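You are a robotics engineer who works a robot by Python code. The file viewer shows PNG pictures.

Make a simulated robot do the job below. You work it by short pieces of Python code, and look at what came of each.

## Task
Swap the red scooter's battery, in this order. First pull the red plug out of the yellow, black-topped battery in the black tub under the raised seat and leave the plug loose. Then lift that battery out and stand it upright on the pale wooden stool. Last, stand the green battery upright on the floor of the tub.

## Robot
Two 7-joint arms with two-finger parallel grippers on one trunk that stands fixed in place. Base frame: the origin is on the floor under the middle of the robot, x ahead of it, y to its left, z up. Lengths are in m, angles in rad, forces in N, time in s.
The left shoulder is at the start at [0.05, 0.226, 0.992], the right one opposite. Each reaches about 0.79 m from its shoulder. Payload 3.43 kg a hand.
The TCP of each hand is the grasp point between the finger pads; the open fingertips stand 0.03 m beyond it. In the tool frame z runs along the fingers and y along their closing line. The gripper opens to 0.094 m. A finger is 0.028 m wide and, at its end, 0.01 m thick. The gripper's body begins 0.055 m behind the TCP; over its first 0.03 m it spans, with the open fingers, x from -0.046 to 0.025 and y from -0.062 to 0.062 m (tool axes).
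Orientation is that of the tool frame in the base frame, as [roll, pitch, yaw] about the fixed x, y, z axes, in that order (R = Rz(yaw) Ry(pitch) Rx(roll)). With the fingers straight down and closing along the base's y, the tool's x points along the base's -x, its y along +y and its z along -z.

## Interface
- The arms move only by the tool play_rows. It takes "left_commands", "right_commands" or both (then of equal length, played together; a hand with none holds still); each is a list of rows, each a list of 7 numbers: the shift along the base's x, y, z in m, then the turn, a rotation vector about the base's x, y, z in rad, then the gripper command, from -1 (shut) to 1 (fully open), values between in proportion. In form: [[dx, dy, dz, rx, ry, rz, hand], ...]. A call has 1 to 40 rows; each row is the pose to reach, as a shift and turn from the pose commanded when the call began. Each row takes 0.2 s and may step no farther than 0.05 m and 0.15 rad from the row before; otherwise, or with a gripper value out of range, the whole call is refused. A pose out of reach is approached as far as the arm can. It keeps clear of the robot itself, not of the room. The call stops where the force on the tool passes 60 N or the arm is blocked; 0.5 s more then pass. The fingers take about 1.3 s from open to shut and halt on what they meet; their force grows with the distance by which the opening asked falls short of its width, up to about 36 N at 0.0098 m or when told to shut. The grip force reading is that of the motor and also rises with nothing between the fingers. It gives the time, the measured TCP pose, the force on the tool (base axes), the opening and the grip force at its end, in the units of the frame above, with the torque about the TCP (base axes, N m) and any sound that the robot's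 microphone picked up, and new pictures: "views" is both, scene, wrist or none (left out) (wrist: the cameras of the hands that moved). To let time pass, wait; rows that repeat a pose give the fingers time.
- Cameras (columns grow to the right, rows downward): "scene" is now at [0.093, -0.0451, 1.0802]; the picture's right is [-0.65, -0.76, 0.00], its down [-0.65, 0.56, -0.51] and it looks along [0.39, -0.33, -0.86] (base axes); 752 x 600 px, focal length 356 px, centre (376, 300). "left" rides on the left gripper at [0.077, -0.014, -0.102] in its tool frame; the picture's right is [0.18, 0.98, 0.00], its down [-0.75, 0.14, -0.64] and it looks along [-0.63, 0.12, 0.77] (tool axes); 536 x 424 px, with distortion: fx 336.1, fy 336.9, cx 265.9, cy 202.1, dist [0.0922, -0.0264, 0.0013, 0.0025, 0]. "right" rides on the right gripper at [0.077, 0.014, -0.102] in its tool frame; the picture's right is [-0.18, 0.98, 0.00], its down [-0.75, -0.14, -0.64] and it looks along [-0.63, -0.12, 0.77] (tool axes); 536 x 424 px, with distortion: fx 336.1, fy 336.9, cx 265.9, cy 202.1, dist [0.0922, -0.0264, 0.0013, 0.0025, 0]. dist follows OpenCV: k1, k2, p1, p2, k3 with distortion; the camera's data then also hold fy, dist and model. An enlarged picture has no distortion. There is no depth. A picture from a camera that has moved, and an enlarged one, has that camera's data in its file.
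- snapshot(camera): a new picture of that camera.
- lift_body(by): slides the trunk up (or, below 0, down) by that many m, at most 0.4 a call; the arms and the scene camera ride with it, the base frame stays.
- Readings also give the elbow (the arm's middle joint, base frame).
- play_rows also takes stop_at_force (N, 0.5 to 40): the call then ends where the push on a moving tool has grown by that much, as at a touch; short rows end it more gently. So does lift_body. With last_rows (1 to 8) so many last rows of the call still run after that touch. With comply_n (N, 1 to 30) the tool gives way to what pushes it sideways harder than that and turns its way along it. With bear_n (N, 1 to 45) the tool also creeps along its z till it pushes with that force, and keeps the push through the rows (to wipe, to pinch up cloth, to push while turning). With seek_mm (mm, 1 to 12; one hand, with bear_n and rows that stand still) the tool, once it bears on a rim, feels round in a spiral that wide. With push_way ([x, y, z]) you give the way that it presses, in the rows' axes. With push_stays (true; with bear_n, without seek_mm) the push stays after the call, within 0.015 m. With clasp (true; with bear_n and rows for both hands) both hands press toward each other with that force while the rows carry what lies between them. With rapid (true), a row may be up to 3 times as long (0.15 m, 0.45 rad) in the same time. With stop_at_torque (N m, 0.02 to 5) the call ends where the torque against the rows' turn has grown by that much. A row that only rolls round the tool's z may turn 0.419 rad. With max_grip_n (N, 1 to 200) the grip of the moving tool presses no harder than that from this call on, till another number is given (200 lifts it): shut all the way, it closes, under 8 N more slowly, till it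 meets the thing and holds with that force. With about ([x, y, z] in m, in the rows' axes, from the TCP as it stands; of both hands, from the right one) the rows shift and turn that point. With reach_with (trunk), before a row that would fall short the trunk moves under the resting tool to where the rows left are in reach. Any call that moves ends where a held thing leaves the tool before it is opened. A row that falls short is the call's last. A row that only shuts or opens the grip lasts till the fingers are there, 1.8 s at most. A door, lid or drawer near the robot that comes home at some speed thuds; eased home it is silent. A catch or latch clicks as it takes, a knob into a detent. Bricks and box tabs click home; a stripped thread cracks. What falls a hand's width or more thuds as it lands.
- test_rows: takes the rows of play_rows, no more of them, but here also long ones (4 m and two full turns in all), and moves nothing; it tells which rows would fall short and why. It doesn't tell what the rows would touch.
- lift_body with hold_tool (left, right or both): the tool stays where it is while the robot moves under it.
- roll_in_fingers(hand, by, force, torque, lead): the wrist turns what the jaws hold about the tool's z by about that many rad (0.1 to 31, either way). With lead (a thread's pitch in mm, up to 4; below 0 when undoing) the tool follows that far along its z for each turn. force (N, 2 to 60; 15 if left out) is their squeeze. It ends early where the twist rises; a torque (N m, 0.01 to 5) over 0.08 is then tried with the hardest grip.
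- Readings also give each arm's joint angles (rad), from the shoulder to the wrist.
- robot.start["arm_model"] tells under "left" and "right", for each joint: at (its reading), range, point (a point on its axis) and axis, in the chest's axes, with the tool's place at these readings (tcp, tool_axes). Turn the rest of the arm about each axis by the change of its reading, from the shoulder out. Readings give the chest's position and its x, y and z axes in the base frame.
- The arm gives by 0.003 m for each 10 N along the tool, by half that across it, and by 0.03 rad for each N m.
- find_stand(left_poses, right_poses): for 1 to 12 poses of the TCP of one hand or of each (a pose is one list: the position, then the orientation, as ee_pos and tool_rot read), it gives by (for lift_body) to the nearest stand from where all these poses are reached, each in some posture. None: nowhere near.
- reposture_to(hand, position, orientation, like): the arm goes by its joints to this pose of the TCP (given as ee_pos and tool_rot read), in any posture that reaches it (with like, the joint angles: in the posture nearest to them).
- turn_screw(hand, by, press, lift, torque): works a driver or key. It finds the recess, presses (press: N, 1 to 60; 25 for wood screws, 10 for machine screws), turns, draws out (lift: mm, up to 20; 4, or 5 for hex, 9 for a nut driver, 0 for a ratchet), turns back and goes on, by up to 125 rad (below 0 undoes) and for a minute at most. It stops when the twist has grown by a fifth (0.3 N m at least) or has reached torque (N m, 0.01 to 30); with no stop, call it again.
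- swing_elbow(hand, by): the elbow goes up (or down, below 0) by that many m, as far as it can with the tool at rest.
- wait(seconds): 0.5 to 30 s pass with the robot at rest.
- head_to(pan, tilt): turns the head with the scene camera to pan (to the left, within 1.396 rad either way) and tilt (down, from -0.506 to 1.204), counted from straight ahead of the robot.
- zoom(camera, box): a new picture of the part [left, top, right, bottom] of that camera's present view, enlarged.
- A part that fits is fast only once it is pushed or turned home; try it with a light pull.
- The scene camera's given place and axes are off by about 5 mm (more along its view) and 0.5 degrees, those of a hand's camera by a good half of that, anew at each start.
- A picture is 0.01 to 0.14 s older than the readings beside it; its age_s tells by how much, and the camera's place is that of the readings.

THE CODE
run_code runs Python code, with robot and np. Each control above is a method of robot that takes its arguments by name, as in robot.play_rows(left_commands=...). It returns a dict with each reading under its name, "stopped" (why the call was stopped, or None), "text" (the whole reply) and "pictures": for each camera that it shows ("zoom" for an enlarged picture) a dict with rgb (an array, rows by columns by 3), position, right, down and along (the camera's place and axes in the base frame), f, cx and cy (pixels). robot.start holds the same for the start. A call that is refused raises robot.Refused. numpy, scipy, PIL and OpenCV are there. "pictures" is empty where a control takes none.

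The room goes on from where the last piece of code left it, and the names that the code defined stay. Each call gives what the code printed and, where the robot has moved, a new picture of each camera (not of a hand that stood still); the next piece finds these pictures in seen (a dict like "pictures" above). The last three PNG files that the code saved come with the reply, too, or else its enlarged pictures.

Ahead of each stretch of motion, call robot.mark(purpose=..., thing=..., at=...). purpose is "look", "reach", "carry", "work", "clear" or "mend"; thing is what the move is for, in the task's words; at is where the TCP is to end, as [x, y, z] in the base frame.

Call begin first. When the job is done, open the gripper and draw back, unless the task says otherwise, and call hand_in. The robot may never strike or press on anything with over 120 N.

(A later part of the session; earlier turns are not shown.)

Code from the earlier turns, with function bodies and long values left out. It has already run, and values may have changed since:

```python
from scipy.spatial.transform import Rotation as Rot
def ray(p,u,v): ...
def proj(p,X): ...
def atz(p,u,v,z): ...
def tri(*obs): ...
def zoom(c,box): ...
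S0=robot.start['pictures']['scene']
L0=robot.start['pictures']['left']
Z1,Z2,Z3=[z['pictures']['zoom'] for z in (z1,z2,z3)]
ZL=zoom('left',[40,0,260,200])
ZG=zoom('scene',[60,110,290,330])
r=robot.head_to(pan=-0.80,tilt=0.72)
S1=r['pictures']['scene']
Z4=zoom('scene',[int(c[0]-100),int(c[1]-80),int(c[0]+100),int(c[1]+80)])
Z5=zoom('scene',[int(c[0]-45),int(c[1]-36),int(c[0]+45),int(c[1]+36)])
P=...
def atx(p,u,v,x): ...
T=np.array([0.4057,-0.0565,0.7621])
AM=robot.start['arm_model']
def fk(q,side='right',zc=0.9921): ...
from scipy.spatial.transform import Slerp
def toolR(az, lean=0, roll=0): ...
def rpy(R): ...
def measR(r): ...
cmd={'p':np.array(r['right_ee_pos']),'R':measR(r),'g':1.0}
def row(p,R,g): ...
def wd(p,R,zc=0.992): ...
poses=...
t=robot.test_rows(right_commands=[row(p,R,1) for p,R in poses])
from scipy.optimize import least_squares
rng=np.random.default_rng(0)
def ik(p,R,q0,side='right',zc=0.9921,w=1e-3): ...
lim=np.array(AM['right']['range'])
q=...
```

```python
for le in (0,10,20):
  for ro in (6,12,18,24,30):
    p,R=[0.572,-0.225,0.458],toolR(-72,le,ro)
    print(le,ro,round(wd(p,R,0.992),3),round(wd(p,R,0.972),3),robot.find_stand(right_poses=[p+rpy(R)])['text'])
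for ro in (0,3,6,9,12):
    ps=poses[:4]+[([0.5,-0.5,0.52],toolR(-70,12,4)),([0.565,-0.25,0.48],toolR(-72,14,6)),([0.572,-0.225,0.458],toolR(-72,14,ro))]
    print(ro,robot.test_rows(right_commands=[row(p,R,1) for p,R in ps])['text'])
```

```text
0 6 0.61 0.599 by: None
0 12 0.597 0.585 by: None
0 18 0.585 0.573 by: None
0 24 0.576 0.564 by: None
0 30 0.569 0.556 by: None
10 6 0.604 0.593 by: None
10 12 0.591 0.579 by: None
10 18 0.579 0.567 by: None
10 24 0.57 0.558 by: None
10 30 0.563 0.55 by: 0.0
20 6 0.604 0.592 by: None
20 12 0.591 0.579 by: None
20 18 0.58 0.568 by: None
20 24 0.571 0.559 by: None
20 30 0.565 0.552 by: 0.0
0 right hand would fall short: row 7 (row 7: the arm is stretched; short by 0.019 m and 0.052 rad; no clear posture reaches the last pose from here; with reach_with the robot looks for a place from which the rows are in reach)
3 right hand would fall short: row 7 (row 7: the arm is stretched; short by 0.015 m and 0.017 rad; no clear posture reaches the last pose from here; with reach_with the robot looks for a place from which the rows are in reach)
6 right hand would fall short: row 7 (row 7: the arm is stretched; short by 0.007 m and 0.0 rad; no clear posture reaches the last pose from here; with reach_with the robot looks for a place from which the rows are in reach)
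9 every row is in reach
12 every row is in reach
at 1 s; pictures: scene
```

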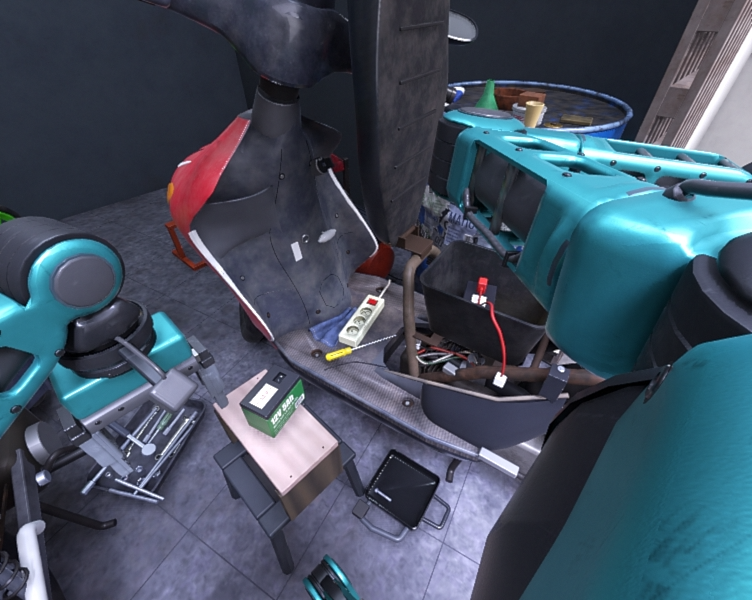

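```python
def ik3(p,R,q0,q3,zc=0.9921):
    def f(q):
        P,Q,_,_=fk(q,'right',zc)
        return np.r_[P-p,0.3*Rot.from_matrix(Q@R.T).as_rotvec(),0.1*(q[2]-q3)]
    s=least_squares(f,np.clip(q0,lim[:,0]+1e-3,lim[:,1]-1e-3),bounds=(lim[:,0],lim[:,1]))
    return s.x,np.linalg.norm(s.fun[:6])
def follow(q,ps,zc=0.9921,n=8,show=True):
    p0,R0_,_,_=fk(q,'right',zc)
    for p,R in ps:
        sl=Slerp([0,1],Rot.from_matrix([R0_,R]))
        for s in np.linspace(0,1,n+1)[1:]:
            q,e=ik(p0+(np.array(p)-p0)*s,sl(s).as_matrix(),q,zc=zc)
        if show: print('   ',np.round(p,3),np.round(q,2),round(e,4),'elbow',np.round(fk(q,'right',zc)[2][3],3))
        p0,R0_=np.array(p),R
    return q
qs=np.array(r['right_joint angles'])
pre=np.array([0.366,-0.682,0.69]);Rp=toolR(-65,11)
seq=[([0.375,-0.70,0.597],Rp),([0.366,-0.68,0.55],Rp),([0.366,-0.68,0.73],Rp),([0.42,-0.45,0.72],toolR(-70,11)),([0.465,-0.21,0.52],toolR(-75,11)),([0.465,-0.21,0.45],toolR(-75,11)),([0.465,-0.21,0.52],toolR(-75,11)),([0.565,-0.22,0.52],toolR(-72,11,6)),([0.572,-0.225,0.458],toolR(-72,11,6))]
for q3 in (1.0,0.6,0.3,0.0):
    q,e=ik3(pre,Rp,qs,q3);print('q3',q3,np.round(q,2),e,fk(q)[2][3])
    for s in (0.25,0.5,0.75):
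        P,Q,pts,_=fk(qs+(q-qs)*s);print('  path',P,Q[:,2],pts[3])
    follow(q,seq,zc=0.972,n=5)
```

```text
q3 1.0 [ 0.73  0.51  1.    1.09  2.76  1.67 -0.02] 2.65063003636652e-13 [ 0.2294 -0.3893  0.8084]
  path [ 0.1068 -0.6864  0.7968] [-0.0179 -0.2908 -0.9566] [ 0.2878 -0.4027  0.9228]
  path [ 0.2013 -0.7398  0.8176] [ 0.0532 -0.4195 -0.9062] [ 0.2751 -0.3988  0.8824]
  path [ 0.3033 -0.7353  0.7818] [ 0.121  -0.3679 -0.922 ] [ 0.2556 -0.3944  0.8439]
    [ 0.375 -0.7    0.597] [0.73 0.59 1.03 0.75 2.77 1.4  0.04] 0.0 elbow [ 0.219 -0.408  0.797]
    [ 0.366 -0.68   0.55 ] [0.64 0.52 1.07 0.77 2.8  1.32 0.05] 0.0 elbow [ 0.21  -0.391  0.772]
    [ 0.366 -0.68   0.73 ] [ 0.81  0.55  0.94  1.17  2.73  1.82 -0.05] 0.0 elbow [ 0.24  -0.397  0.807]
    [ 0.42 -0.45  0.72] [ 0.7  -0.07  0.73  1.77  2.47  2.01  0.23] 0.0 elbow [ 0.257 -0.218  0.748]
    [ 0.465 -0.21   0.52 ] [ 0.36 -0.4   0.36  1.38  2.49  1.51  1.07] 0.0 elbow [ 0.168 -0.113  0.715]
    [ 0.465 -0.21   0.45 ] [ 0.37 -0.34  0.39  1.11  2.52  1.3   1.17] 0.0 elbow [ 0.173 -0.133  0.709]
    [ 0.465 -0.21   0.52 ] [ 0.36 -0.4   0.36  1.38  2.49  1.51  1.07] 0.0 elbow [ 0.168 -0.114  0.714]
    [ 0.565 -0.22   0.52 ] [ 0.66 -0.25  0.4   0.91  2.57  1.31  1.14] 0.0 elbow [ 0.246 -0.157  0.749]
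    [ 0.572 -0.225  0.458] [ 0.79 -0.14  0.41  0.43  2.56  1.02  1.3 ] 0.0 elbow [ 0.277 -0.192  0.772]
q3 0.6 [0.69 0.57 0.87 1.04 2.86 1.7  0.08] 0.012604557273786343 [ 0.2176 -0.402   0.809 ]
  path [ 0.1066 -0.6965  0.8093] [-0.0194 -0.3296 -0.9439] [ 0.2849 -0.4061  0.9216]
  path [ 0.209  -0.7514  0.8385] [ 0.062  -0.4679 -0.8816] [ 0.2691 -0.4055  0.881 ]
  path [ 0.3174 -0.7417  0.7981] [ 0.127  -0.4    -0.9077] [ 0.2467 -0.4041  0.8431]
    [ 0.375 -0.7    0.597] [0.69 0.61 0.95 0.75 2.86 1.41 0.07] 0.0 elbow [ 0.212 -0.412  0.794]
    [ 0.366 -0.68   0.55 ] [0.61 0.53 1.01 0.77 2.86 1.33 0.07] 0.0 elbow [ 0.204 -0.394  0.77 ]
    [ 0.366 -0.68   0.73 ] [ 0.77  0.57  0.89  1.17  2.81  1.84 -0.  ] 0.0 elbow [ 0.231 -0.403  0.803]
    [ 0.42 -0.45  0.72] [ 0.7  -0.07  0.73  1.77  2.47  2.01  0.23] 0.0 elbow [ 0.257 -0.218  0.748]
    [ 0.465 -0.21   0.52 ] [ 0.36 -0.4   0.36  1.38  2.49  1.51  1.07] 0.0 elbow [ 0.168 -0.113  0.715]
    [ 0.465 -0.21   0.45 ] [ 0.37 -0.34  0.39  1.11  2.52  1.3   1.17] 0.0 elbow [ 0.173 -0.133  0.709]
    [ 0.465 -0.21   0.52 ] [ 0.36 -0.4   0.36  1.38  2.49  1.51  1.07] 0.0 elbow [ 0.168 -0.114  0.714]
    [ 0.565 -0.22   0.52 ] [ 0.66 -0.25  0.4   0.91  2.57  1.31  1.14] 0.0 elbow [ 0.246 -0.157  0.749]
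    [ 0.572 -0.225  0.458] [ 0.79 -0.14  0.41  0.43  2.56  1.02  1.3 ] 0.0 elbow [ 0.277 -0.192  0.772]
q3 0.3 [0.71 0.59 0.81 0.99 2.86 1.69 0.12] 0.024697747057660487 [ 0.2198 -0.4072  0.8163]
  path [ 0.1088 -0.7011  0.8143] [-0.0192 -0.3392 -0.9405] [ 0.2844 -0.4075  0.9235]
  path [ 0.216  -0.7564  0.8468] [ 0.0624 -0.4781 -0.8761] [ 0.2688 -0.4082  0.8849]
  path [ 0.3273 -0.7445  0.8049] [ 0.1182 -0.4067 -0.9059] [ 0.2472 -0.4081  0.8489]
    [ 0.375 -0.7    0.597] [0.69 0.61 0.95 0.75 2.86 1.41 0.07] 0.0 elbow [ 0.212 -0.412  0.794]
    [ 0.366 -0.68   0.55 ] [0.61 0.53 1.01 0.77 2.86 1.33 0.07] 0.0 elbow [ 0.204 -0.394  0.77 ]
    [ 0.366 -0.68   0.73 ] [ 0.77  0.57  0.89  1.17  2.81  1.84 -0.  ] 0.0 elbow [ 0.231 -0.403  0.803]
    [ 0.42 -0.45  0.72] [ 0.7  -0.07  0.73  1.77  2.47  2.01  0.23] 0.0 elbow [ 0.257 -0.218  0.748]
    [ 0.465 -0.21   0.52 ] [ 0.36 -0.4   0.36  1.38  2.49  1.51  1.07] 0.0 elbow [ 0.168 -0.113  0.715]
    [ 0.465 -0.21   0.45 ] [ 0.37 -0.34  0.39  1.11  2.52  1.3   1.17] 0.0 elbow [ 0.173 -0.133  0.709]
    [ 0.465 -0.21   0.52 ] [ 0.36 -0.4   0.36  1.38  2.49  1.51  1.07] 0.0 elbow [ 0.168 -0.114  0.714]
    [ 0.565 -0.22   0.52 ] [ 0.66 -0.25  0.4   0.91  2.57  1.31  1.14] 0.0 elbow [ 0.246 -0.157  0.749]
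    [ 0.572 -0.225  0.458] [ 0.79 -0.14  0.41  0.43  2.56  1.02  1.3 ] 0.0 elbow [ 0.277 -0.192  0.772]
q3 0.0 [0.75 0.63 0.74 0.89 2.86 1.67 0.16] 0.038282576739506635 [ 0.2237 -0.4149  0.8286]
  path [ 0.1128 -0.7078  0.8203] [-0.0161 -0.351  -0.9363] [ 0.2836 -0.4096  0.9268]
  path [ 0.2264 -0.7637  0.8567] [ 0.0676 -0.4889 -0.8697] [ 0.2685 -0.4123  0.8915]
  path [ 0.341  -0.7492  0.8122] [ 0.1121 -0.4113 -0.9046] [ 0.2485 -0.414   0.8586]
    [ 0.375 -0.7    0.597] [0.69 0.61 0.95 0.75 2.86 1.41 0.07] 0.0 elbow [ 0.212 -0.412  0.794]
    [ 0.366 -0.68   0.55 ] [0.61 0.53 1.01 0.77 2.86 1.33 0.07] 0.0 elbow [ 0.204 -0.394  0.77 ]
    [ 0.366 -0.68   0.73 ] [ 0.77  0.57  0.89  1.17  2.81  1.84 -0.  ] 0.0 elbow [ 0.231 -0.403  0.803]
    [ 0.42 -0.45  0.72] [ 0.7  -0.07  0.73  1.77  2.47  2.01  0.23] 0.0 elbow [ 0.257 -0.218  0.748]
    [ 0.465 -0.21   0.52 ] [ 0.36 -0.4   0.36  1.38  2.49  1.51  1.07] 0.0 elbow [ 0.168 -0.113  0.715]
    [ 0.465 -0.21   0.45 ] [ 0.37 -0.34  0.39  1.11  2.52  1.3   1.17] 0.0 elbow [ 0.173 -0.133  0.709]
    [ 0.465 -0.21   0.52 ] [ 0.36 -0.4   0.36  1.38  2.49  1.51  1.07] 0.0 elbow [ 0.168 -0.114  0.714]
    [ 0.565 -0.22   0.52 ] [ 0.66 -0.25  0.4   0.91  2.57  1.31  1.14] 0.0 elbow [ 0.246 -0.157  0.749]
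    [ 0.572 -0.225  0.458] [ 0.79 -0.14  0.41  0.43  2.56  1.02  1.3 ] 0.0 elbow [ 0.277 -0.192  0.772]
at 1 s; pictures: none, as the robot has not moved
```

```python
for le in (5,10):
  for zt in (0.72,0.76,0.82,0.9):
    Rp=toolR(-65,le)
    ps=[([0.2,-0.62,0.75],toolR(-122,6)),(pre,toolR(-65,11)),([0.36,-0.67,zt],Rp),([0.42,-0.45,zt],toolR(-72,le)),([0.46,-0.33,0.62],toolR(-80,le)),([0.462,-0.21,0.50],toolR(-88,le)),([0.462,-0.21,0.455],toolR(-88,le)),([0.462,-0.21,0.51],toolR(-88,le)),([0.565,-0.22,0.51],toolR(-72,10,8)),([0.568,-0.225,0.475],toolR(-72,10,8))]
    print(le,zt,robot.test_rows(right_commands=[row(p,R,1) for p,R in ps])['text'])
for le in (0,5,10):
  for p in ([0.462,-0.21,0.455],[0.462,-0.21,0.51]):
    for q3 in (0.5,0.3,0.15,0.0,-0.1):
        q,e=ik3(np.array(p),toolR(-88,le),np.array([0.37,-0.34,0.39,1.11,2.52,1.3,1.17]),q3,zc=0.972)
        if e<1e-3: print(le,p,np.round(q,2),np.round(fk(q,zc=0.972)[2][3],3))
```

```text
5 0.72 right hand would fall short: row 6, 7, 8, 9, 10 (row 6: the arm would meet the other arm; short by 0.039 m and 0.035 rad; another posture of the arm reaches the last pose; with reach_with the robot looks for a place from which the rows are in reach)
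5 0.76 right hand would fall short: row 6, 7, 8, 9, 10 (row 6: the arm would meet the other arm; short by 0.039 m and 0.035 rad; another posture of the arm reaches the last pose; with reach_with the robot looks for a place from which the rows are in reach)
5 0.82 right hand would fall short: row 6, 7, 8, 9, 10 (row 6: the arm would meet the other arm; short by 0.039 m and 0.035 rad; another posture of the arm reaches the last pose; with reach_with the robot looks for a place from which the rows are in reach)
5 0.9 right hand would fall short: row 6, 7, 8, 9, 10 (row 6: the arm would meet the other arm; short by 0.038 m and 0.035 rad; another posture of the arm reaches the last pose; with reach_with the robot looks for a place from which the rows are in reach)
10 0.72 right hand would fall short: row 6, 7, 8, 9, 10 (row 6: joint 2, 3 at its end (1 is at the shoulder); short by 0.081 m and 0.07 rad; another posture of the arm reaches the last pose; with reach_with the robot looks for a place from which the rows are in reach)
10 0.76 right hand would fall short: row 6, 7, 8, 9, 10 (row 6: joint 2, 3 at its end (1 is at the shoulder); short by 0.075 m and 0.052 rad; another posture of the arm reaches the last pose; with reach_with the robot looks for a place from which the rows are in reach)
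10 0.82 right hand would fall short: row 6, 7, 8, 9, 10 (row 6: joint 2, 3 at its end (1 is at the shoulder); short by 0.074 m and 0.052 rad; another posture of the arm reaches the last pose; with reach_with the robot looks for a place from which the rows are in reach)
10 0.9 right hand would fall short: row 6, 7, 8, 9, 10 (row 6: joint 2, 3 at its end (1 is at the shoulder); short by 0.075 m and 0.052 rad; another posture of the arm reaches the last pose; with reach_with the robot looks for a place from which the rows are in reach)
0 [0.462, -0.21, 0.455] [ 0.42 -0.32  0.5   1.13  2.67  1.4   1.25] [ 0.184 -0.138  0.713]
0 [0.462, -0.21, 0.455] [ 0.37 -0.22  0.3   1.13  2.84  1.44  1.36] [ 0.176 -0.166  0.701]
0 [0.462, -0.21, 0.51] [ 0.42 -0.39  0.5   1.34  2.62  1.56  1.19] [ 0.183 -0.119  0.72 ]
0 [0.462, -0.21, 0.51] [ 0.36 -0.26  0.3   1.34  2.8   1.62  1.32] [ 0.173 -0.152  0.703]
5 [0.462, -0.21, 0.455] [ 0.42 -0.36  0.5   1.13  2.55  1.36  1.29] [ 0.183 -0.128  0.716]
5 [0.462, -0.21, 0.455] [ 0.37 -0.25  0.3   1.13  2.72  1.42  1.4 ] [ 0.175 -0.156  0.703]
5 [0.462, -0.21, 0.455] [ 0.35 -0.16  0.15  1.13  2.85  1.45  1.48] [ 0.172 -0.179  0.697]
5 [0.462, -0.21, 0.51] [ 0.36 -0.3   0.3   1.33  2.68  1.59  1.33] [ 0.172 -0.141  0.706]
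5 [0.462, -0.21, 0.51] [ 0.34 -0.2   0.15  1.33  2.82  1.63  1.43] [ 0.168 -0.169  0.697]
10 [0.462, -0.21, 0.455] [ 0.42 -0.39  0.5   1.11  2.44  1.32  1.34] [ 0.182 -0.12   0.719]
10 [0.462, -0.21, 0.455] [ 0.37 -0.28  0.3   1.11  2.6   1.39  1.43] [ 0.175 -0.146  0.706]
10 [0.462, -0.21, 0.455] [ 0.35 -0.2   0.15  1.11  2.73  1.43  1.52] [ 0.172 -0.169  0.699]
10 [0.462, -0.21, 0.455] [ 0.35 -0.11  0.    1.11  2.86  1.46  1.6 ] [ 0.171 -0.193  0.695]
10 [0.462, -0.21, 0.51] [ 0.36 -0.34  0.3   1.32  2.56  1.55  1.35] [ 0.17  -0.13   0.709]
10 [0.462, -0.21, 0.51] [ 0.34 -0.24  0.15  1.32  2.7   1.61  1.44] [ 0.167 -0.158  0.699]
10 [0.462, -0.21, 0.51] [ 0.33 -0.12  0.    1.32  2.85  1.65  1.55] [ 0.166 -0.188  0.693]
at 1 s; pictures: scene
```

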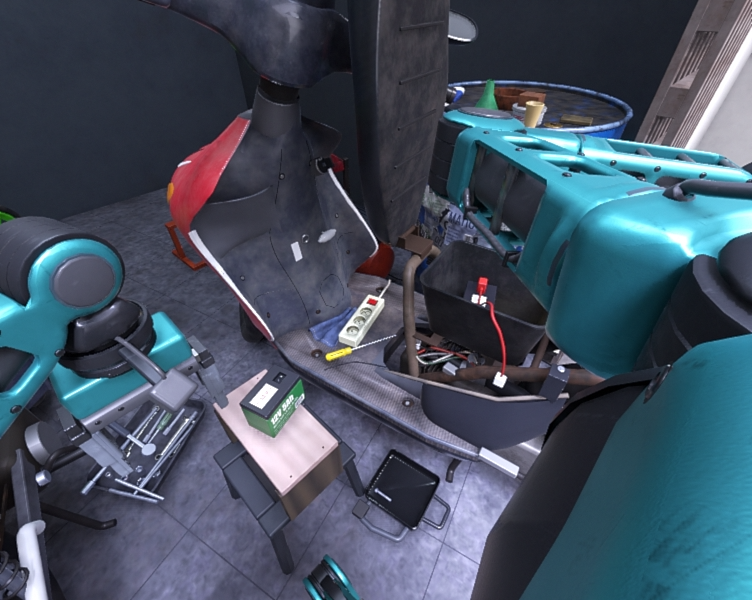

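```python
for le in (0,3,5):
  for ly in (0.10,0.16):
    Rp=toolR(-65,le);zt=0.73
    ps=[([0.2,-0.62,0.75],toolR(-122,6)),(pre,toolR(-65,11)),([0.365,-0.676,0.575],Rp),([0.36,-0.67,zt],Rp),([0.42,-0.45,zt],toolR(-72,le)),([0.46,-0.33,0.58],toolR(-80,le)),([0.462,-0.23,0.50],toolR(-88,le)),([0.462,-0.21,0.475],toolR(-88,le)),([0.47,-0.235,0.53],toolR(-88,le)),([0.565,-0.22,0.53],toolR(-72,10,6)),([0.570,-0.225,0.478],toolR(-72,10,6))]
    print(le,ly,robot.test_rows(right_commands=[row(p,R,1) for p,R in ps],left_commands=[[0,ly,0,0,0,0,1]]*len(ps))['text'])
```

```text
0 0.1 every row is in reach
0 0.16 every row is in reach
3 0.1 every row is in reach
3 0.16 every row is in reach
5 0.1 every row is in reach
5 0.16 every row is in reach
at 1 s; pictures: scene
```

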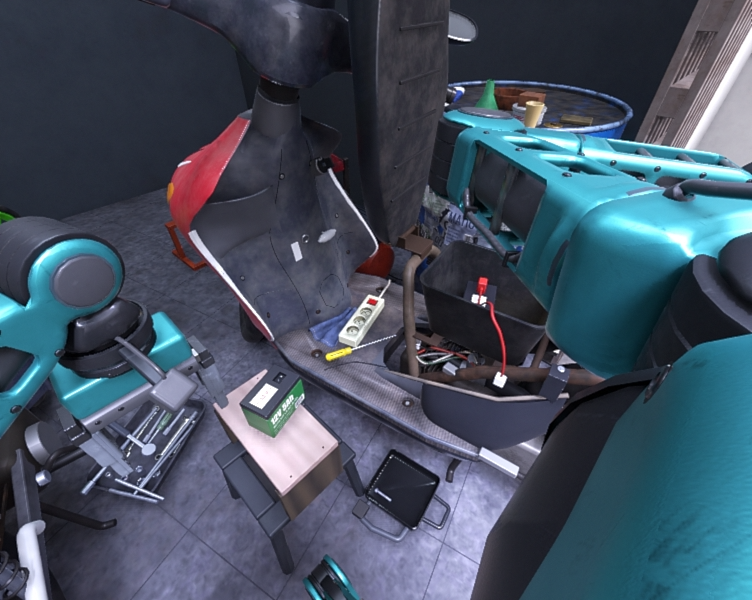

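```python
print('white tube end',tri((S0,133,446),(L0,430,100)))
print('drum',tri((S0,84,290),(L0,318,262)))
print('lever',tri((S0,162,362),(L0,322,163)))
for X in ([0.4057,0.11,0.71],[0.43,0.10,0.71],[0.33,0.08,0.82],[0.45,0.11,0.8]): print(X,proj(S0,X),proj(S1,X),proj(L0,X))
# seat: hinge and edges
for z in (0.6,0.64,0.68): print('hinge',atz(Z4,70,112,z),atz(Z4,130,68,z),atz(Z4,150,175,z),atz(Z4,197,122,z))
def aty(p,u,v,y):
    o,d=ray(p,u,v);return o+d*(y-o[1])/d[1]
print([aty(S1,u,v,-0.53) for u,v in [(388,235),(380,130),(377,10)]],[aty(S1,u,v,-0.76) for u,v in [(418,220),(440,120),(449,10)]])
zoom('scene',[0,380,260,600])
```

```text
white tube end (array([0.5323, 0.276 , 0.253 ]), [0.0002, 0.0002])
drum (array([1.1976, 0.2778, 0.0923]), [0.0006, 0.0006])
lever (array([ 0.8729,  0.212 , -0.027 ]), [0.0018, 0.0018])
[0.4057, 0.11, 0.71] [ 82.0726 366.7307] [  8.1517 558.1756] [573.6322 175.6596]
[0.43, 0.1, 0.71] [ 84.2762 345.6034] [ 16.7148 528.2668] [523.7996 207.0405]
[0.33, 0.08, 0.82] [ 53.1899 363.4305] [-29.0724 569.9932] [424.4446 200.512 ]
[0.45, 0.11, 0.8] [ -2.5701 297.4052] [-76.1938 482.7185] [648.4053 392.7504]
hinge [ 0.6336 -0.7001  0.6   ] [ 0.6427 -0.7787  0.6   ] [ 0.542  -0.6773  0.6   ] [ 0.5601 -0.7528  0.6   ]
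hinge [ 0.5913 -0.6495  0.64  ] [ 0.5998 -0.7219  0.64  ] [ 0.507  -0.6286  0.64  ] [ 0.5237 -0.6981  0.64  ]
hinge [ 0.5491 -0.5989  0.68  ] [ 0.5568 -0.6651  0.68  ] [ 0.472  -0.5798  0.68  ] [ 0.4873 -0.6433  0.68  ]
[array([ 0.5219, -0.53  ,  0.7283]), array([ 0.5464, -0.53  ,  0.9231]), array([ 0.5539, -0.53  ,  1.0814])] [array([ 0.6216, -0.76  ,  0.6345]), array([ 0.5858, -0.76  ,  0.8895]), array([ 0.5924, -0.76  ,  1.0746])]
at 1 s; pictures: 064_zoom.png
```

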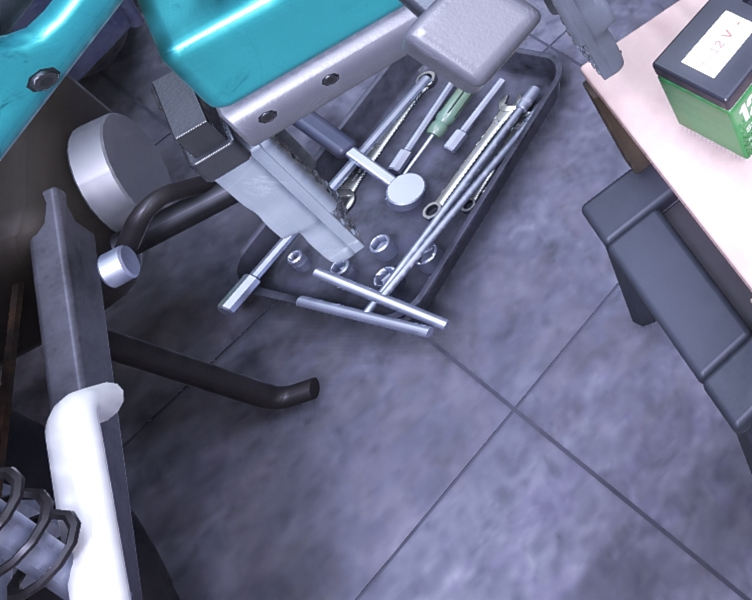

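```python
ql=np.array(r['left_joint angles']);PL,RL,_,_=fk(ql,'left')
le=4;Rp=toolR(-65,le);zt=0.75
ps=[([0.2,-0.62,0.75],toolR(-122,6)),(pre,toolR(-65,11)),([0.365,-0.676,0.575],Rp),([0.36,-0.67,zt],Rp),([0.42,-0.45,zt-0.02],toolR(-72,le)),([0.46,-0.33,0.58],toolR(-80,le)),([0.462,-0.23,0.50],toolR(-88,le)),([0.462,-0.21,0.475],toolR(-88,le)),([0.47,-0.235,0.53],toolR(-88,le)),([0.565,-0.22,0.53],toolR(-72,10,6)),([0.570,-0.225,0.478],toolR(-72,10,6))]
for d,yaw in [([0,0.05,0],0),([0,0.05,0],-25),([0,0.07,0],-25),([0,0.10,0],-25),([0.05,0.07,0],-25),([0.05,0.10,0.02],-30),([0.08,0.10,0.02],-40),([0.08,0.08,0.04],-40),([0.1,0.10,0.04],-60)]:
    q=ql.copy()
    for s in np.linspace(0,1,6)[1:]:
        q,e=ik(PL+np.array(d)*s,Rot.from_euler('z',yaw*s,degrees=True).as_matrix()@RL,q,'left')
    t=robot.test_rows(right_commands=[row(p,R,1) for p,R in ps],left_commands=[[*d,0,0,np.radians(yaw),1]]*len(ps))['text']
    print(d,yaw,np.round(q,2),round(e,4),fk(q,'left')[2][3],t[:150])
```

```text
[0, 0.05, 0] 0 [ 1.    0.13 -1.05  1.69  1.   -2.01  1.28] 0.0 [0.3112 0.2478 0.8371] every row is in reach
[0, 0.05, 0] -25 [ 1.02  0.14 -1.07  1.69  1.03 -1.99  0.85] 0.0 [0.3135 0.2506 0.8415] every row is in reach
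[0, 0.07, 0] -25 [ 1.01  0.2  -1.05  1.74  1.04 -1.99  0.84] 0.0 [0.3103 0.2688 0.8401] every row is in reach
[0, 0.1, 0] -25 [ 1.    0.29 -1.03  1.81  1.07 -1.99  0.82] 0.0 [0.3039 0.2961 0.8395] every row is in reach
[0.05, 0.07, 0] -25 [ 1.07  0.16 -1.04  1.53  1.02 -1.93  0.69] 0.0 [0.321  0.2577 0.8569] every row is in reach
[0.05, 0.1, 0.02] -30 [ 1.09  0.24 -1.01  1.6   1.08 -1.98  0.6 ] 0.0 [0.3205 0.282  0.8641] every row is in reach
[0.08, 0.1, 0.02] -40 [ 1.15  0.22 -1.03  1.46  1.08 -1.92  0.34] 0.0 [0.3285 0.2749 0.8793] every row is in reach
[0.08, 0.08, 0.04] -40 [ 1.19  0.16 -1.03  1.42  1.09 -1.95  0.36] 0.0 [0.3355 0.2558 0.8905] every row is in reach
[0.1, 0.1, 0.04] -60 [ 1.24  0.2  -1.06  1.36  1.13 -1.91 -0.05] 0.0 [0.3379 0.2688 0.9026] every row is in reach
at 1 s; pictures: scene
```

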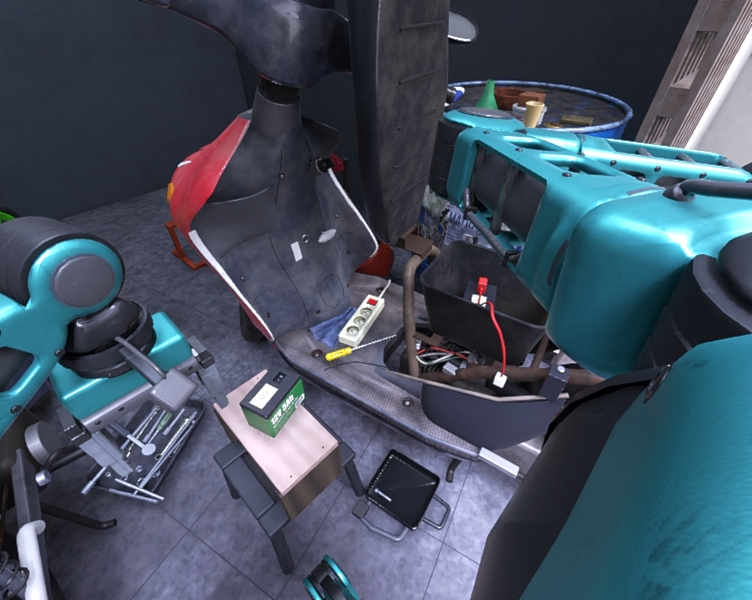

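```python
robot.mark(purpose='look',thing='room beside the pale wooden stool',at=[0.0567,-0.5799,0.7501])
r=robot.head_to(pan=0.25,tilt=0.8)
S2=r['pictures']['scene']
print({a:b for a,b in S2.items() if a!='rgb'})
c=proj(S2,[0.56,-0.21,0.41]);print(c,proj(S2,[0.32,0.31,0.8]))
Z6=zoom('scene',[int(c[0]-100),int(c[1]-80),int(c[0]+100),int(c[1]+80)])
```

```text
{'position': array([0.1207, 0.0205, 1.098 ]), 'right': array([ 0.2466, -0.9691,  0.    ]), 'down': array([-0.6938, -0.1765, -0.6982]), 'along': array([ 0.6767,  0.1722, -0.7159]), 'f': 355.5, 'cx': 376.0, 'cy': 300.0, 'age_s': 0.029}
[533.2046 402.4899] [169.3328 316.6941]
at 3 s; pictures: scene, 076_zoom.png
```

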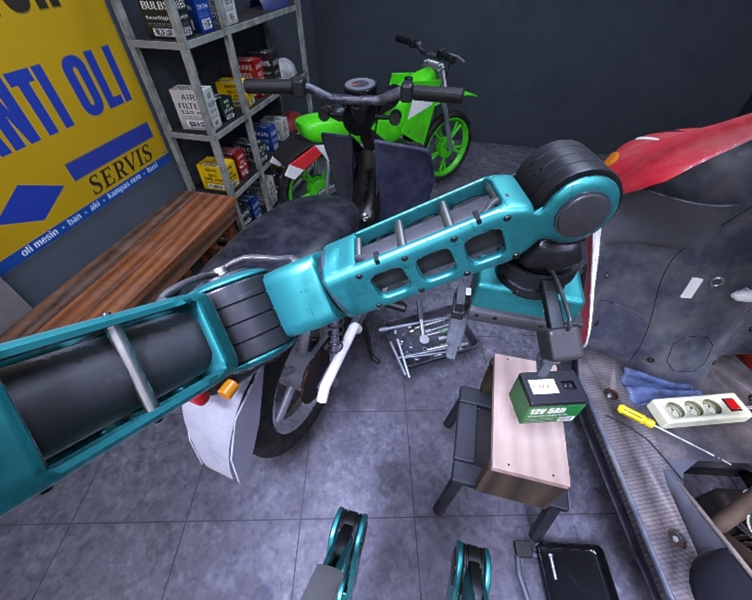

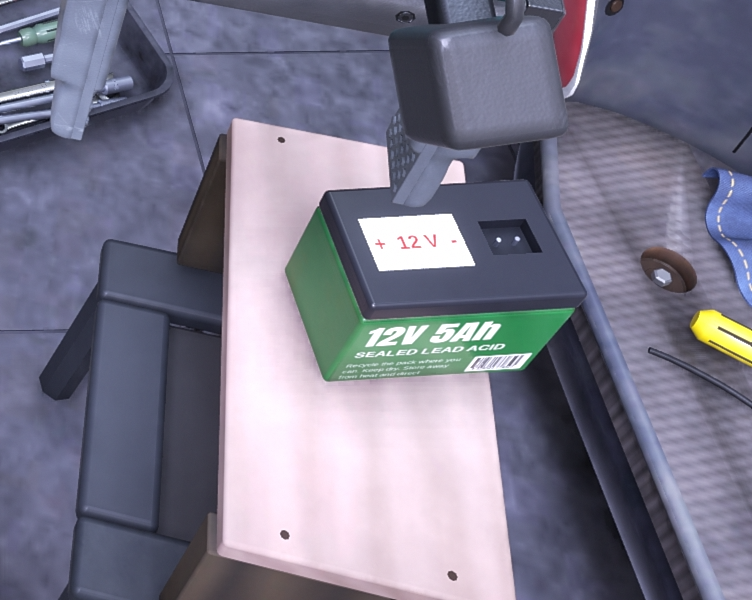

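```python
print('screw1',tri((Z2,392,415),(ZL,328,14),(Z6,284,535)))
print('screw2',tri((Z2,191,178),(ZL,321,360),(Z6,281,140)))
print("D'",tri((Z2,342,303),(ZL,291,158),(Z6,326,381)))
print("A'",tri((Z2,263,260),(ZL,322,253),(Z6,285,270)))
for n,(u,v) in dict(A=(326,190),B=(529,180),C=(586,296),D=(369,308)).items(): print(n,atz(Z6,u,v,0.460))

from scipy.interpolate import PchipInterpolator
def plan(wps,v=0.035,w=0.11,nmin=3):
    # smooth rows through waypoints [(p,R,g)], eased at both ends
    P=[cmd['p']]+[np.array(x[0],float) for x in wps];Rs=[cmd['R']]+[x[1] for x in wps];G=[cmd['g']]+[x[2] for x in wps]
    d=[max(np.linalg.norm(P[i+1]-P[i])/v,Rot.from_matrix(Rs[i+1]@Rs[i].T).magnitude()/w,1e-3) for i in range(len(wps))]
    s=np.r_[0,np.cumsum(d)];fp=PchipInterpolator(s,np.array(P));fr=Slerp(s,Rot.from_matrix(Rs))
    n=max(nmin,int(np.ceil(s[-1]+2)))
    while True:
        vel=np.array([min(1,(i+0.7)/2.3,(n-i-0.3)/2.3) for i in range(n)]);ss=np.minimum(np.cumsum(vel)/vel.sum()*s[-1],s[-1])
        pp=np.r_[[P[0]],fp(ss)]
        if np.linalg.norm(np.diff(pp,axis=0),axis=1).max()<0.048: break
        n+=1
    return [row(fp(x),fr(x).as_matrix(),np.interp(x,s,G)) for x in ss]
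def gcmd(o): return 2*o/0.094-1
def show(r):
    print('stopped:',r['stopped'])
    for k in ('clock','right_ee_pos','right_contact_force','right_wrist_torque','right_opening','right_grasp_force','right_joint angles','right_elbow','chest position'): print(' ',k,r[k])
    print('  rot err deg',np.degrees(Rot.from_matrix(measR(r)@cmd['R'].T).as_rotvec()),'pos err',np.array(r['right_ee_pos'])-cmd['p'])
    for l in r['text'].split('\n'):
        if not l.startswith(('left_','right_','clock','trunk','chest','head')): print('  >',l)
def go(wps,v=0.035,w=0.11,nmin=3,left=None,hold=0,**kw):
    rows=plan(wps,v,w,nmin);rows+=[rows[-1]]*hold
    if left is not None:
        n=len(rows);kw['left_commands']=[[*(np.array(left)*(0.5-0.5*np.cos(np.pi*(i+1)/n))).tolist(),1.0] for i in range(n)]
    r=robot.play_rows(right_commands=rows,**kw)
    if r['stopped'] is None: cmd.update(p=np.array(wps[-1][0],float),R=wps[-1][1],g=wps[-1][2])
    else: cmd.update(p=np.array(r['right_ee_pos']),R=measR(r),g=wps[-1][2])
    print(len(rows),'rows');show(r);return r
pre=np.array([0.366,-0.682,0.69])
robot.mark(purpose='reach',thing='red plug',at=pre.tolist())
r=robot.head_to(pan=-0.72,tilt=0.95)
r=robot.lift_body(by=-0.02);print(r['text'])
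cmd.update(p=np.array(r['right_ee_pos']),R=measR(r))
wps=[(pre,toolR(-65,9),gcmd(0.055))]
t=robot.test_rows(right_commands=plan(wps));print(t['text'])
if 'every row' in t['text']:
    r=go(wps,w=0.13,left=[0.04,0.06,0.05,0,0,np.radians(-25)])
    print(r['left_ee_pos'],r['left_elbow'],r['left_contact_force'])
```

```text
screw1 (array([ 0.434 , -0.1631,  0.3763]), [0.0025, 0.0028, 0.0051])
screw2 (array([ 0.6509, -0.153 ,  0.4233]), [0.0015, 0.0029, 0.0023])
D' (array([ 0.5198, -0.1834,  0.3877]), [0.0016, 0.0035, 0.0049])
A' (array([ 0.5769, -0.1592,  0.3998]), [0.0017, 0.0035, 0.0042])
A [ 0.5922 -0.1694  0.46  ]
B [ 0.6271 -0.2799  0.46  ]
C [ 0.5586 -0.2995  0.46  ]
D [ 0.5235 -0.1891  0.46  ]
clock: 5.4
left_ee_pos: [0.4068, -0.0564, 0.7413]
left_tool_rot: [3.14, 0.0, 3.141]
left_contact_force: [0.5, 0.2, -0.6]
left_wrist_torque: [0.01, 0.0, -0.01]
left_opening: 0.0939
left_grasp_force: 0.1
left_joint angles: [1.0, -0.033, -1.045, 1.545, 0.918, -2.009, 1.271]
left_elbow: [0.3117, 0.1986, 0.8167]
right_ee_pos: [0.0566, -0.5799, 0.7308]
right_tool_rot: [3.141, 0.0, 3.141]
right_contact_force: [0.2, -0.1, -0.4]
right_wrist_torque: [-0.02, 0.01, -0.03]
right_opening: 0.0938
right_grasp_force: 0.1
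right_joint angles: [1.471, 0.569, 1.745, 1.993, 1.696, 1.496, 0.567]
right_elbow: [0.2936, -0.407, 0.9469]
trunk travel left (down, up): [0.0, 0.267]
chest position: [0.0003, -0.0004, 0.9735]
chest axes: [[1.0, 0.0, 0.0001], [0.0, 1.0, -0.0001], [-0.0001, 0.0001, 1.0]]
head pan, tilt: [-0.721, 0.949]
every row is in reach
18 rows
stopped: None
  clock 9.5
  right_ee_pos [0.3658, -0.6821, 0.689]
  right_contact_force [-0.1, 0.8, 0.8]
  right_wrist_torque [0.01, 0.01, 0.01]
  right_opening 0.0554
  right_grasp_force 0.3
  right_joint angles [1.339, 0.405, 1.658, 1.079, 1.819, 1.325, -0.377]
  right_elbow [0.3146, -0.363, 0.908]
  chest position [0.0004, -0.0004, 0.9731]
  rot err deg [-0.3455 -0.062   0.0693] pos err [-0.0002 -0.0001 -0.001 ]
  > left joints allow a turn about the tool's z of: [3.84, -2.094]
  > right joints allow a turn about the tool's z of: [3.316, -2.967]
[0.4456, 0.0032, 0.7917] [0.3465, 0.2767, 0.9255] [0.2, 1.2, 0.0]
at 9 s; pictures: scene, right, left
```

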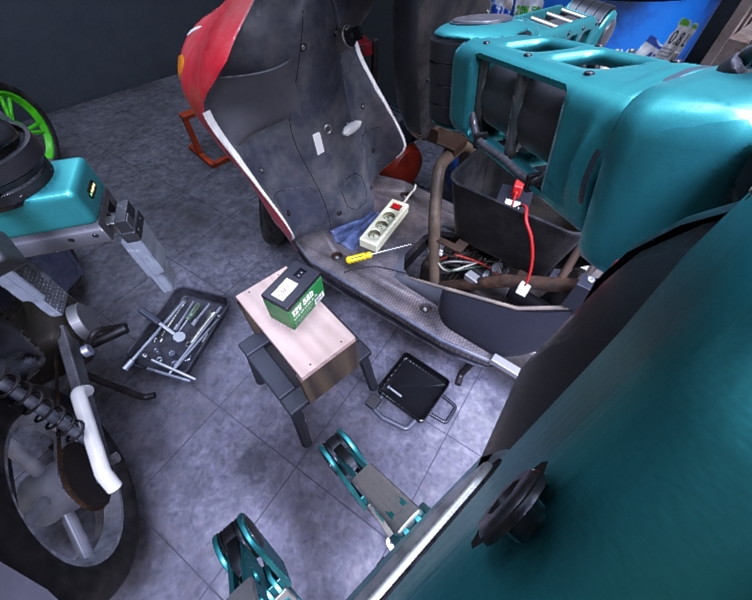

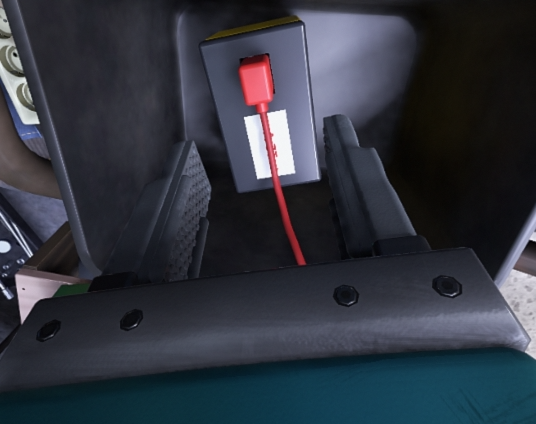

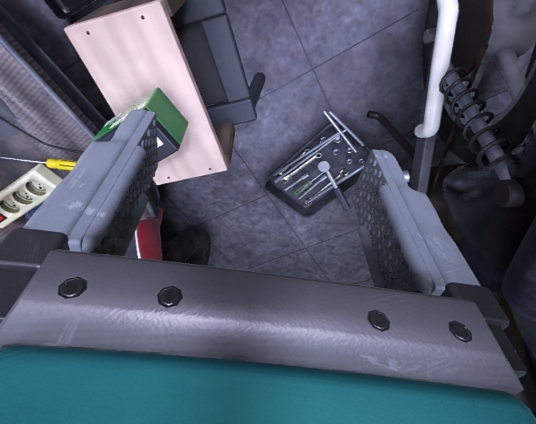

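```python
R1=seen['right'];S3=seen['scene'];L1=seen['left']
ZR1=zoom('right',[140,10,380,200])
ZR2=zoom('right',[205,40,310,123])
Z7=zoom('scene',[440,160,600,310])
print(R1['position'])
```

```text
[ 0.3772 -0.7413  0.8021]
at 9 s; pictures: 083_zoom.png, 084_zoom.png, 085_zoom.png
```

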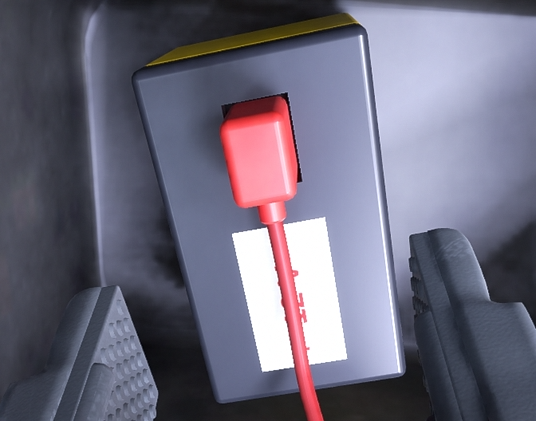

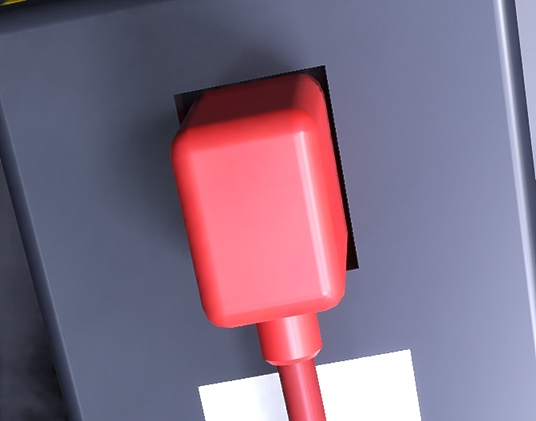

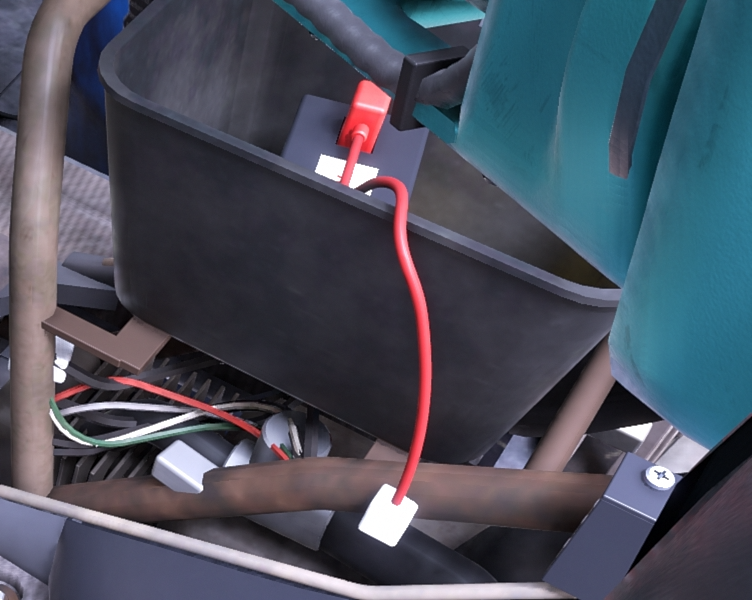

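```python
print('label',tri((Z5,310,354),(ZR1,232,234)),tri((Z5,421,377),(ZR1,325,217)))
print('label',tri((Z3,280,274),(ZR1,232,234)),tri((Z3,387,305),(ZR1,325,217)))
print('socket',tri((Z5,406,347),(ZR2,359,268)))
print('plug top',tri((Z5,394,241),(ZR2,255,222)),tri((Z3,382,160),(ZR2,255,222)))
print('boot',tri((Z5,377,316),(ZR2,294,362)))
for z in (0.555,0.56,0.565):
    P=np.array([atz(ZR1,u,v,z) for u,v in [(132,72),(366,23),(406,375),(218,403)]])
    print(z,P[:,:2].round(4).tolist(),P.mean(0),[round(np.linalg.norm(P[i]-P[i-1]),4) for i in range(4)],np.degrees(np.arctan2(*(P[0]+P[1]-P[2]-P[3])[[1,0]])))
    P=np.array([atz(ZR2,u,v,z) for u,v in [(173,94),(326,65),(359,268)]]);print('  socket',(P[0]+P[2])/2,np.linalg.norm(P[0]-P[1]),np.linalg.norm(P[2]-P[1]))
    P=np.array([atz(ZR1,u,v,z) for u,v in [(232,234),(325,217),(347,359),(262,372)]]);print('  label',P.mean(0),[round(np.linalg.norm(P[i]-P[i-1]),4) for i in range(4)])
for z in (0.61,0.62,0.63):
    print(z,'R1',[atz(R1,u,v,z)[:2] for u,v in [(12,10),(50,140),(80,255),(100,277),(515,258),(533,218)]])
    print('   Z4 inner',[atz(Z4,u,v,z)[:2] for u,v in [(160,258),(200,205),(250,145),(300,126),(400,152),(200,295),(400,378),(580,442)]])
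for z in (0.475,): print('floor',[atz(R1,u,v,z)[:2] for u,v in [(182,14),(186,135),(415,18),(400,90)]])
```

```text
label (array([ 0.3791, -0.6689,  0.5709]), [0.0017, 0.0017]) (array([ 0.3523, -0.6815,  0.5707]), [0.0023, 0.0023])
label (array([ 0.3801, -0.6692,  0.5733]), [0.0007, 0.0007]) (array([ 0.3533, -0.6818,  0.5729]), [0.0015, 0.0015])
socket (array([ 0.3619, -0.6899,  0.5708]), [0.0021, 0.0021])
plug top (array([ 0.3762, -0.6976,  0.5964]), [0.0022, 0.0022]) (array([ 0.3775, -0.6975,  0.5984]), [0.0008, 0.0008])
boot (array([ 0.3677, -0.6796,  0.5848]), [0.0019, 0.0019])
0.555 [[0.4206, -0.7034], [0.357, -0.7332], [0.3085, -0.6288], [0.3722, -0.5993]] [ 0.3646 -0.6662  0.555 ] [np.float64(0.1148), np.float64(0.0702), np.float64(0.1151), np.float64(0.0702)] -65.0674224280163
  socket [ 0.3779 -0.6933  0.555 ] 0.02073816253138586 0.026631754848077897
  label [ 0.3561 -0.6463  0.555 ] [np.float64(0.0518), np.float64(0.0311), np.float64(0.052), np.float64(0.0312)]
0.56 [[0.4197, -0.7041], [0.3574, -0.7334], [0.3099, -0.6311], [0.3723, -0.6021]] [ 0.3648 -0.6677  0.56  ] [np.float64(0.1125), np.float64(0.0688), np.float64(0.1128), np.float64(0.0688)] -65.06742242801629
  socket [ 0.3779 -0.6943  0.56  ] 0.020318531561507543 0.026092868671467543
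  label [ 0.3565 -0.6482  0.56  ] [np.float64(0.0507), np.float64(0.0305), np.float64(0.0509), np.float64(0.0306)]
0.565 [[0.4188, -0.7049], [0.3579, -0.7335], [0.3113, -0.6334], [0.3724, -0.605]] [ 0.3651 -0.6692  0.565 ] [np.float64(0.1102), np.float64(0.0673), np.float64(0.1105), np.float64(0.0674)] -65.06742242801629
  socket [ 0.3779 -0.6952  0.565 ] 0.019898900591629222 0.02555398249485739
  label [ 0.3569 -0.6502  0.565 ] [np.float64(0.0497), np.float64(0.0298), np.float64(0.0499), np.float64(0.03)]
0.61 R1 [array([ 0.5002, -0.7013]), array([ 0.4884, -0.6364]), array([ 0.4735, -0.5494]), array([ 0.4593, -0.531 ]), array([ 0.1779, -0.6311]), array([ 0.187 , -0.6627])]
   Z4 inner [array([ 0.4725, -0.5993]), array([ 0.4889, -0.6608]), array([ 0.5074, -0.7408]), array([ 0.4967, -0.7847]), array([ 0.4298, -0.8042]), array([ 0.4333, -0.5877]), array([ 0.311 , -0.6062]), array([ 0.2181, -0.6283])]
0.62 R1 [array([ 0.4938, -0.7034]), array([ 0.4826, -0.6418]), array([ 0.4685, -0.5594]), array([ 0.4551, -0.542 ]), array([ 0.1883, -0.6369]), array([ 0.1969, -0.6668])]
   Z4 inner [array([ 0.465 , -0.5884]), array([ 0.4811, -0.6487]), array([ 0.4991, -0.7271]), array([ 0.4887, -0.7701]), array([ 0.4232, -0.7892]), array([ 0.4266, -0.577 ]), array([ 0.3068, -0.5952]), array([ 0.2157, -0.6168])]
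0.63 R1 [array([ 0.4874, -0.7054]), array([ 0.4768, -0.6473]), array([ 0.4635, -0.5694]), array([ 0.4508, -0.5529]), array([ 0.1987, -0.6426]), array([ 0.2068, -0.6709])]
   Z4 inner [array([ 0.4575, -0.5776]), array([ 0.4732, -0.6366]), array([ 0.4909, -0.7133]), array([ 0.4807, -0.7555]), array([ 0.4165, -0.7742]), array([ 0.4199, -0.5664]), array([ 0.3025, -0.5842]), array([ 0.2133, -0.6054])]
floor [array([ 0.451 , -0.7086]), array([ 0.4351, -0.6049]), array([ 0.2631, -0.7529]), array([ 0.2484, -0.6984])]
at 9 s; pictures: none, as the robot has not moved
```

```python
Rp=toolR(-65,9)
robot.mark(purpose='reach',thing='red plug',at=[0.3766,-0.6923,0.598])
r=go([([0.3760,-0.6915,0.630],Rp,gcmd(0.045))],v=0.025)
```

```text
5 rows
stopped: None
  clock 10.7
  right_ee_pos [0.3771, -0.692, 0.6307]
  right_contact_force [-0.6, 0.5, -0.1]
  right_wrist_torque [-0.03, 0.0, -0.01]
  right_opening 0.0445
  right_grasp_force 0.1
  right_joint angles [1.22, 0.494, 1.738, 0.838, 1.848, 1.22, -0.258]
  right_elbow [0.2899, -0.3884, 0.8795]
  chest position [0.0004, -0.0005, 0.9731]
  rot err deg [ 0.198  -0.0071  0.0407] pos err [ 0.0011 -0.0005  0.0007]
  > right joints allow a turn about the tool's z of: [3.142, -2.793]
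at 11 s; pictures: scene, right
```

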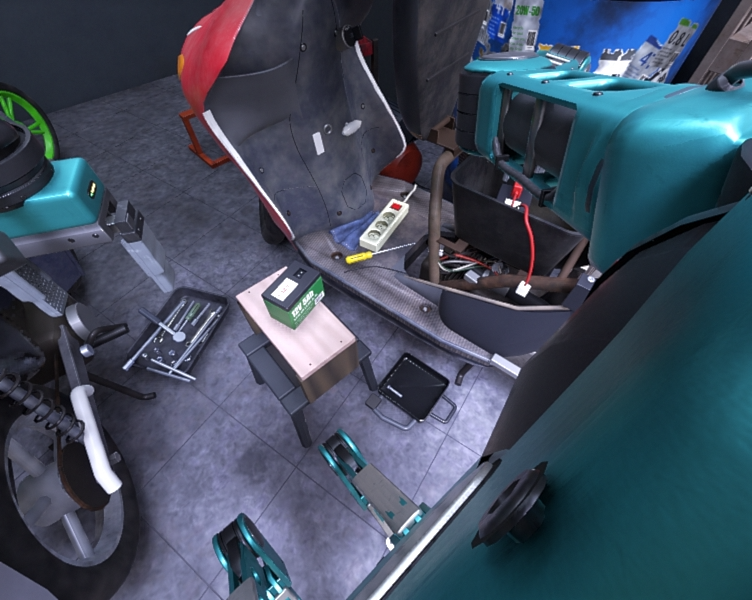

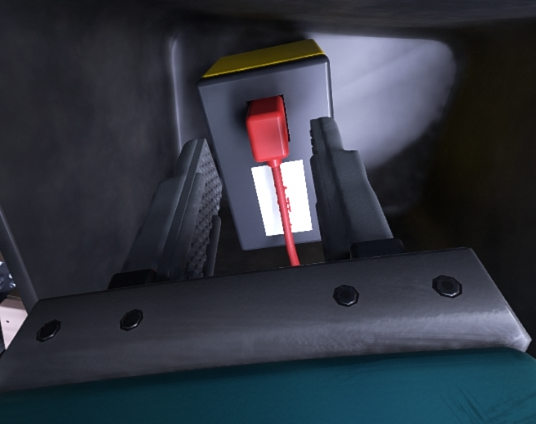

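```python
R2=seen['right']
ZR3=zoom('right',[130,50,410,272])
ZR4=zoom('right',[200,85,340,196])
```

```text
at 11 s; pictures: 088_zoom.png, 089_zoom.png
```

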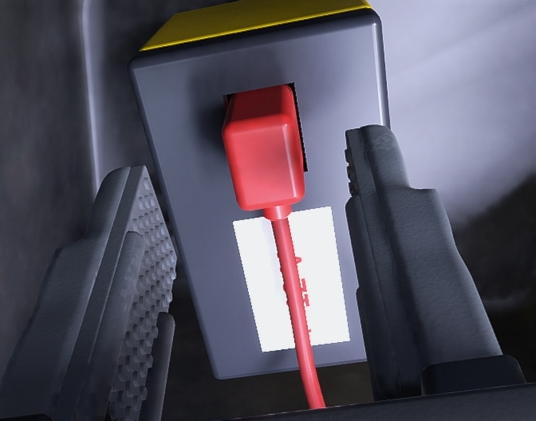

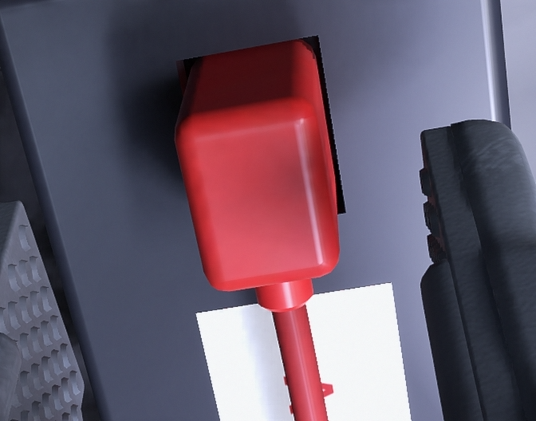

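```python
for a,b in [((232,234),(233,222)),((325,217),(331,206)),((347,359),(350,341)),((262,372),(263,352)),((132,72),(129,62)),((366,23),(380,9)),((218,403),(215,380))]:
    print(tri((ZR1,*a),(ZR3,*b)))
for a,b in [((173,94),(177,60)),((326,65),(318,35)),((359,268),(346,213)),((255,222),(255,192)),((294,362),(287,309))]:
    print('z',tri((ZR2,*a),(ZR4,*b)))
print('floor',tri((R1,182,14),(R2,176,40)),tri((R1,415,18),(R2,452,44)),tri((R1,297,16),(R2,313,39)),tri((R1,219,31),(R2,221,57)))
for z in (0.555,0.56,0.565):
    P=np.array([atz(ZR3,u,v,z) for u,v in [(233,222),(331,206),(350,341),(263,352)]]);print(z,'label',P.mean(0),[round(np.linalg.norm(P[i]-P[i-1]),4) for i in range(4)])
    P=np.array([atz(ZR4,u,v,z) for u,v in [(177,60),(318,35),(346,213)]]);print('  socket',(P[0]+P[2])/2)
```

```text
(array([ 0.3806, -0.6671,  0.5672]), [0.0002, 0.0002])
(array([ 0.3539, -0.6798,  0.5673]), [0.0002, 0.0002])
(array([ 0.3333, -0.6354,  0.5681]), [0.0003, 0.0003])
(array([ 0.3599, -0.6227,  0.5675]), [0.0004, 0.0004])
(array([ 0.4181, -0.7052,  0.5668]), [0.0004, 0.0004])
(array([ 0.3574, -0.7336,  0.5614]), [0.0003, 0.0003])
(array([ 0.3725, -0.6062,  0.5671]), [0.0001, 0.0001])
z (array([ 0.3919, -0.703 ,  0.5662]), [0.0003, 0.0003])
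z (array([ 0.3741, -0.7112,  0.566 ]), [0.0001, 0.0001])
z (array([ 0.3635, -0.6884,  0.5672]), [0.0002, 0.0002])
z (array([ 0.3781, -0.6944,  0.5849]), [0.0002, 0.0002])
z (array([ 0.3693, -0.678 ,  0.5812]), [0.0001, 0.0001])
floor (array([ 0.4431, -0.7121,  0.5099]), [0.0, 0.0]) (array([ 0.2651, -0.7519,  0.4798]), [0.0009, 0.0009]) (array([ 0.3576, -0.7319,  0.4787]), [0.0001, 0.0001]) (array([ 0.4171, -0.706 ,  0.4874]), [0.0002, 0.0002])
0.555 label [ 0.3544 -0.6442  0.555 ] [np.float64(0.0527), np.float64(0.0316), np.float64(0.0531), np.float64(0.0315)]
  socket [ 0.3768 -0.692   0.555 ]
0.56 label [ 0.3553 -0.647   0.56  ] [np.float64(0.0513), np.float64(0.0308), np.float64(0.0517), np.float64(0.0307)]
  socket [ 0.3771 -0.6936  0.56  ]
0.565 label [ 0.3562 -0.6499  0.565 ] [np.float64(0.0499), np.float64(0.03), np.float64(0.0502), np.float64(0.0298)]
  socket [ 0.3774 -0.6952  0.565 ]
at 11 s; pictures: none, as the robot has not moved
```

```python
pg=np.array([0.3758,-0.6922,0.6005])
robot.mark(purpose='reach',thing='red plug',at=pg.tolist())
rows=plan([(pg,Rp,gcmd(0.036))],v=0.015)
rows+=[row(pg,Rp,-1)]*2
r=robot.play_rows(right_commands=rows);cmd.update(p=pg,g=-1);show(r)
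```

```text
stopped: None
  clock 12.7
  right_ee_pos [0.3751, -0.6937, 0.6005]
  right_contact_force [-2.2, -1.0, -0.2]
  right_wrist_torque [-0.01, 0.11, -0.01]
  right_opening 0.0166
  right_grasp_force 35.9
  right_joint angles [1.154, 0.525, 1.777, 0.747, 1.862, 1.168, -0.215]
  right_elbow [0.2811, -0.3971, 0.8678]
  chest position [0.0003, -0.0005, 0.9731]
  rot err deg [ 0.042   0.0565 -0.2079] pos err [-0.0007 -0.0015  0.    ]
  > right joints allow a turn about the tool's z of: [3.142, -2.793]
at 13 s; pictures: scene, right
```

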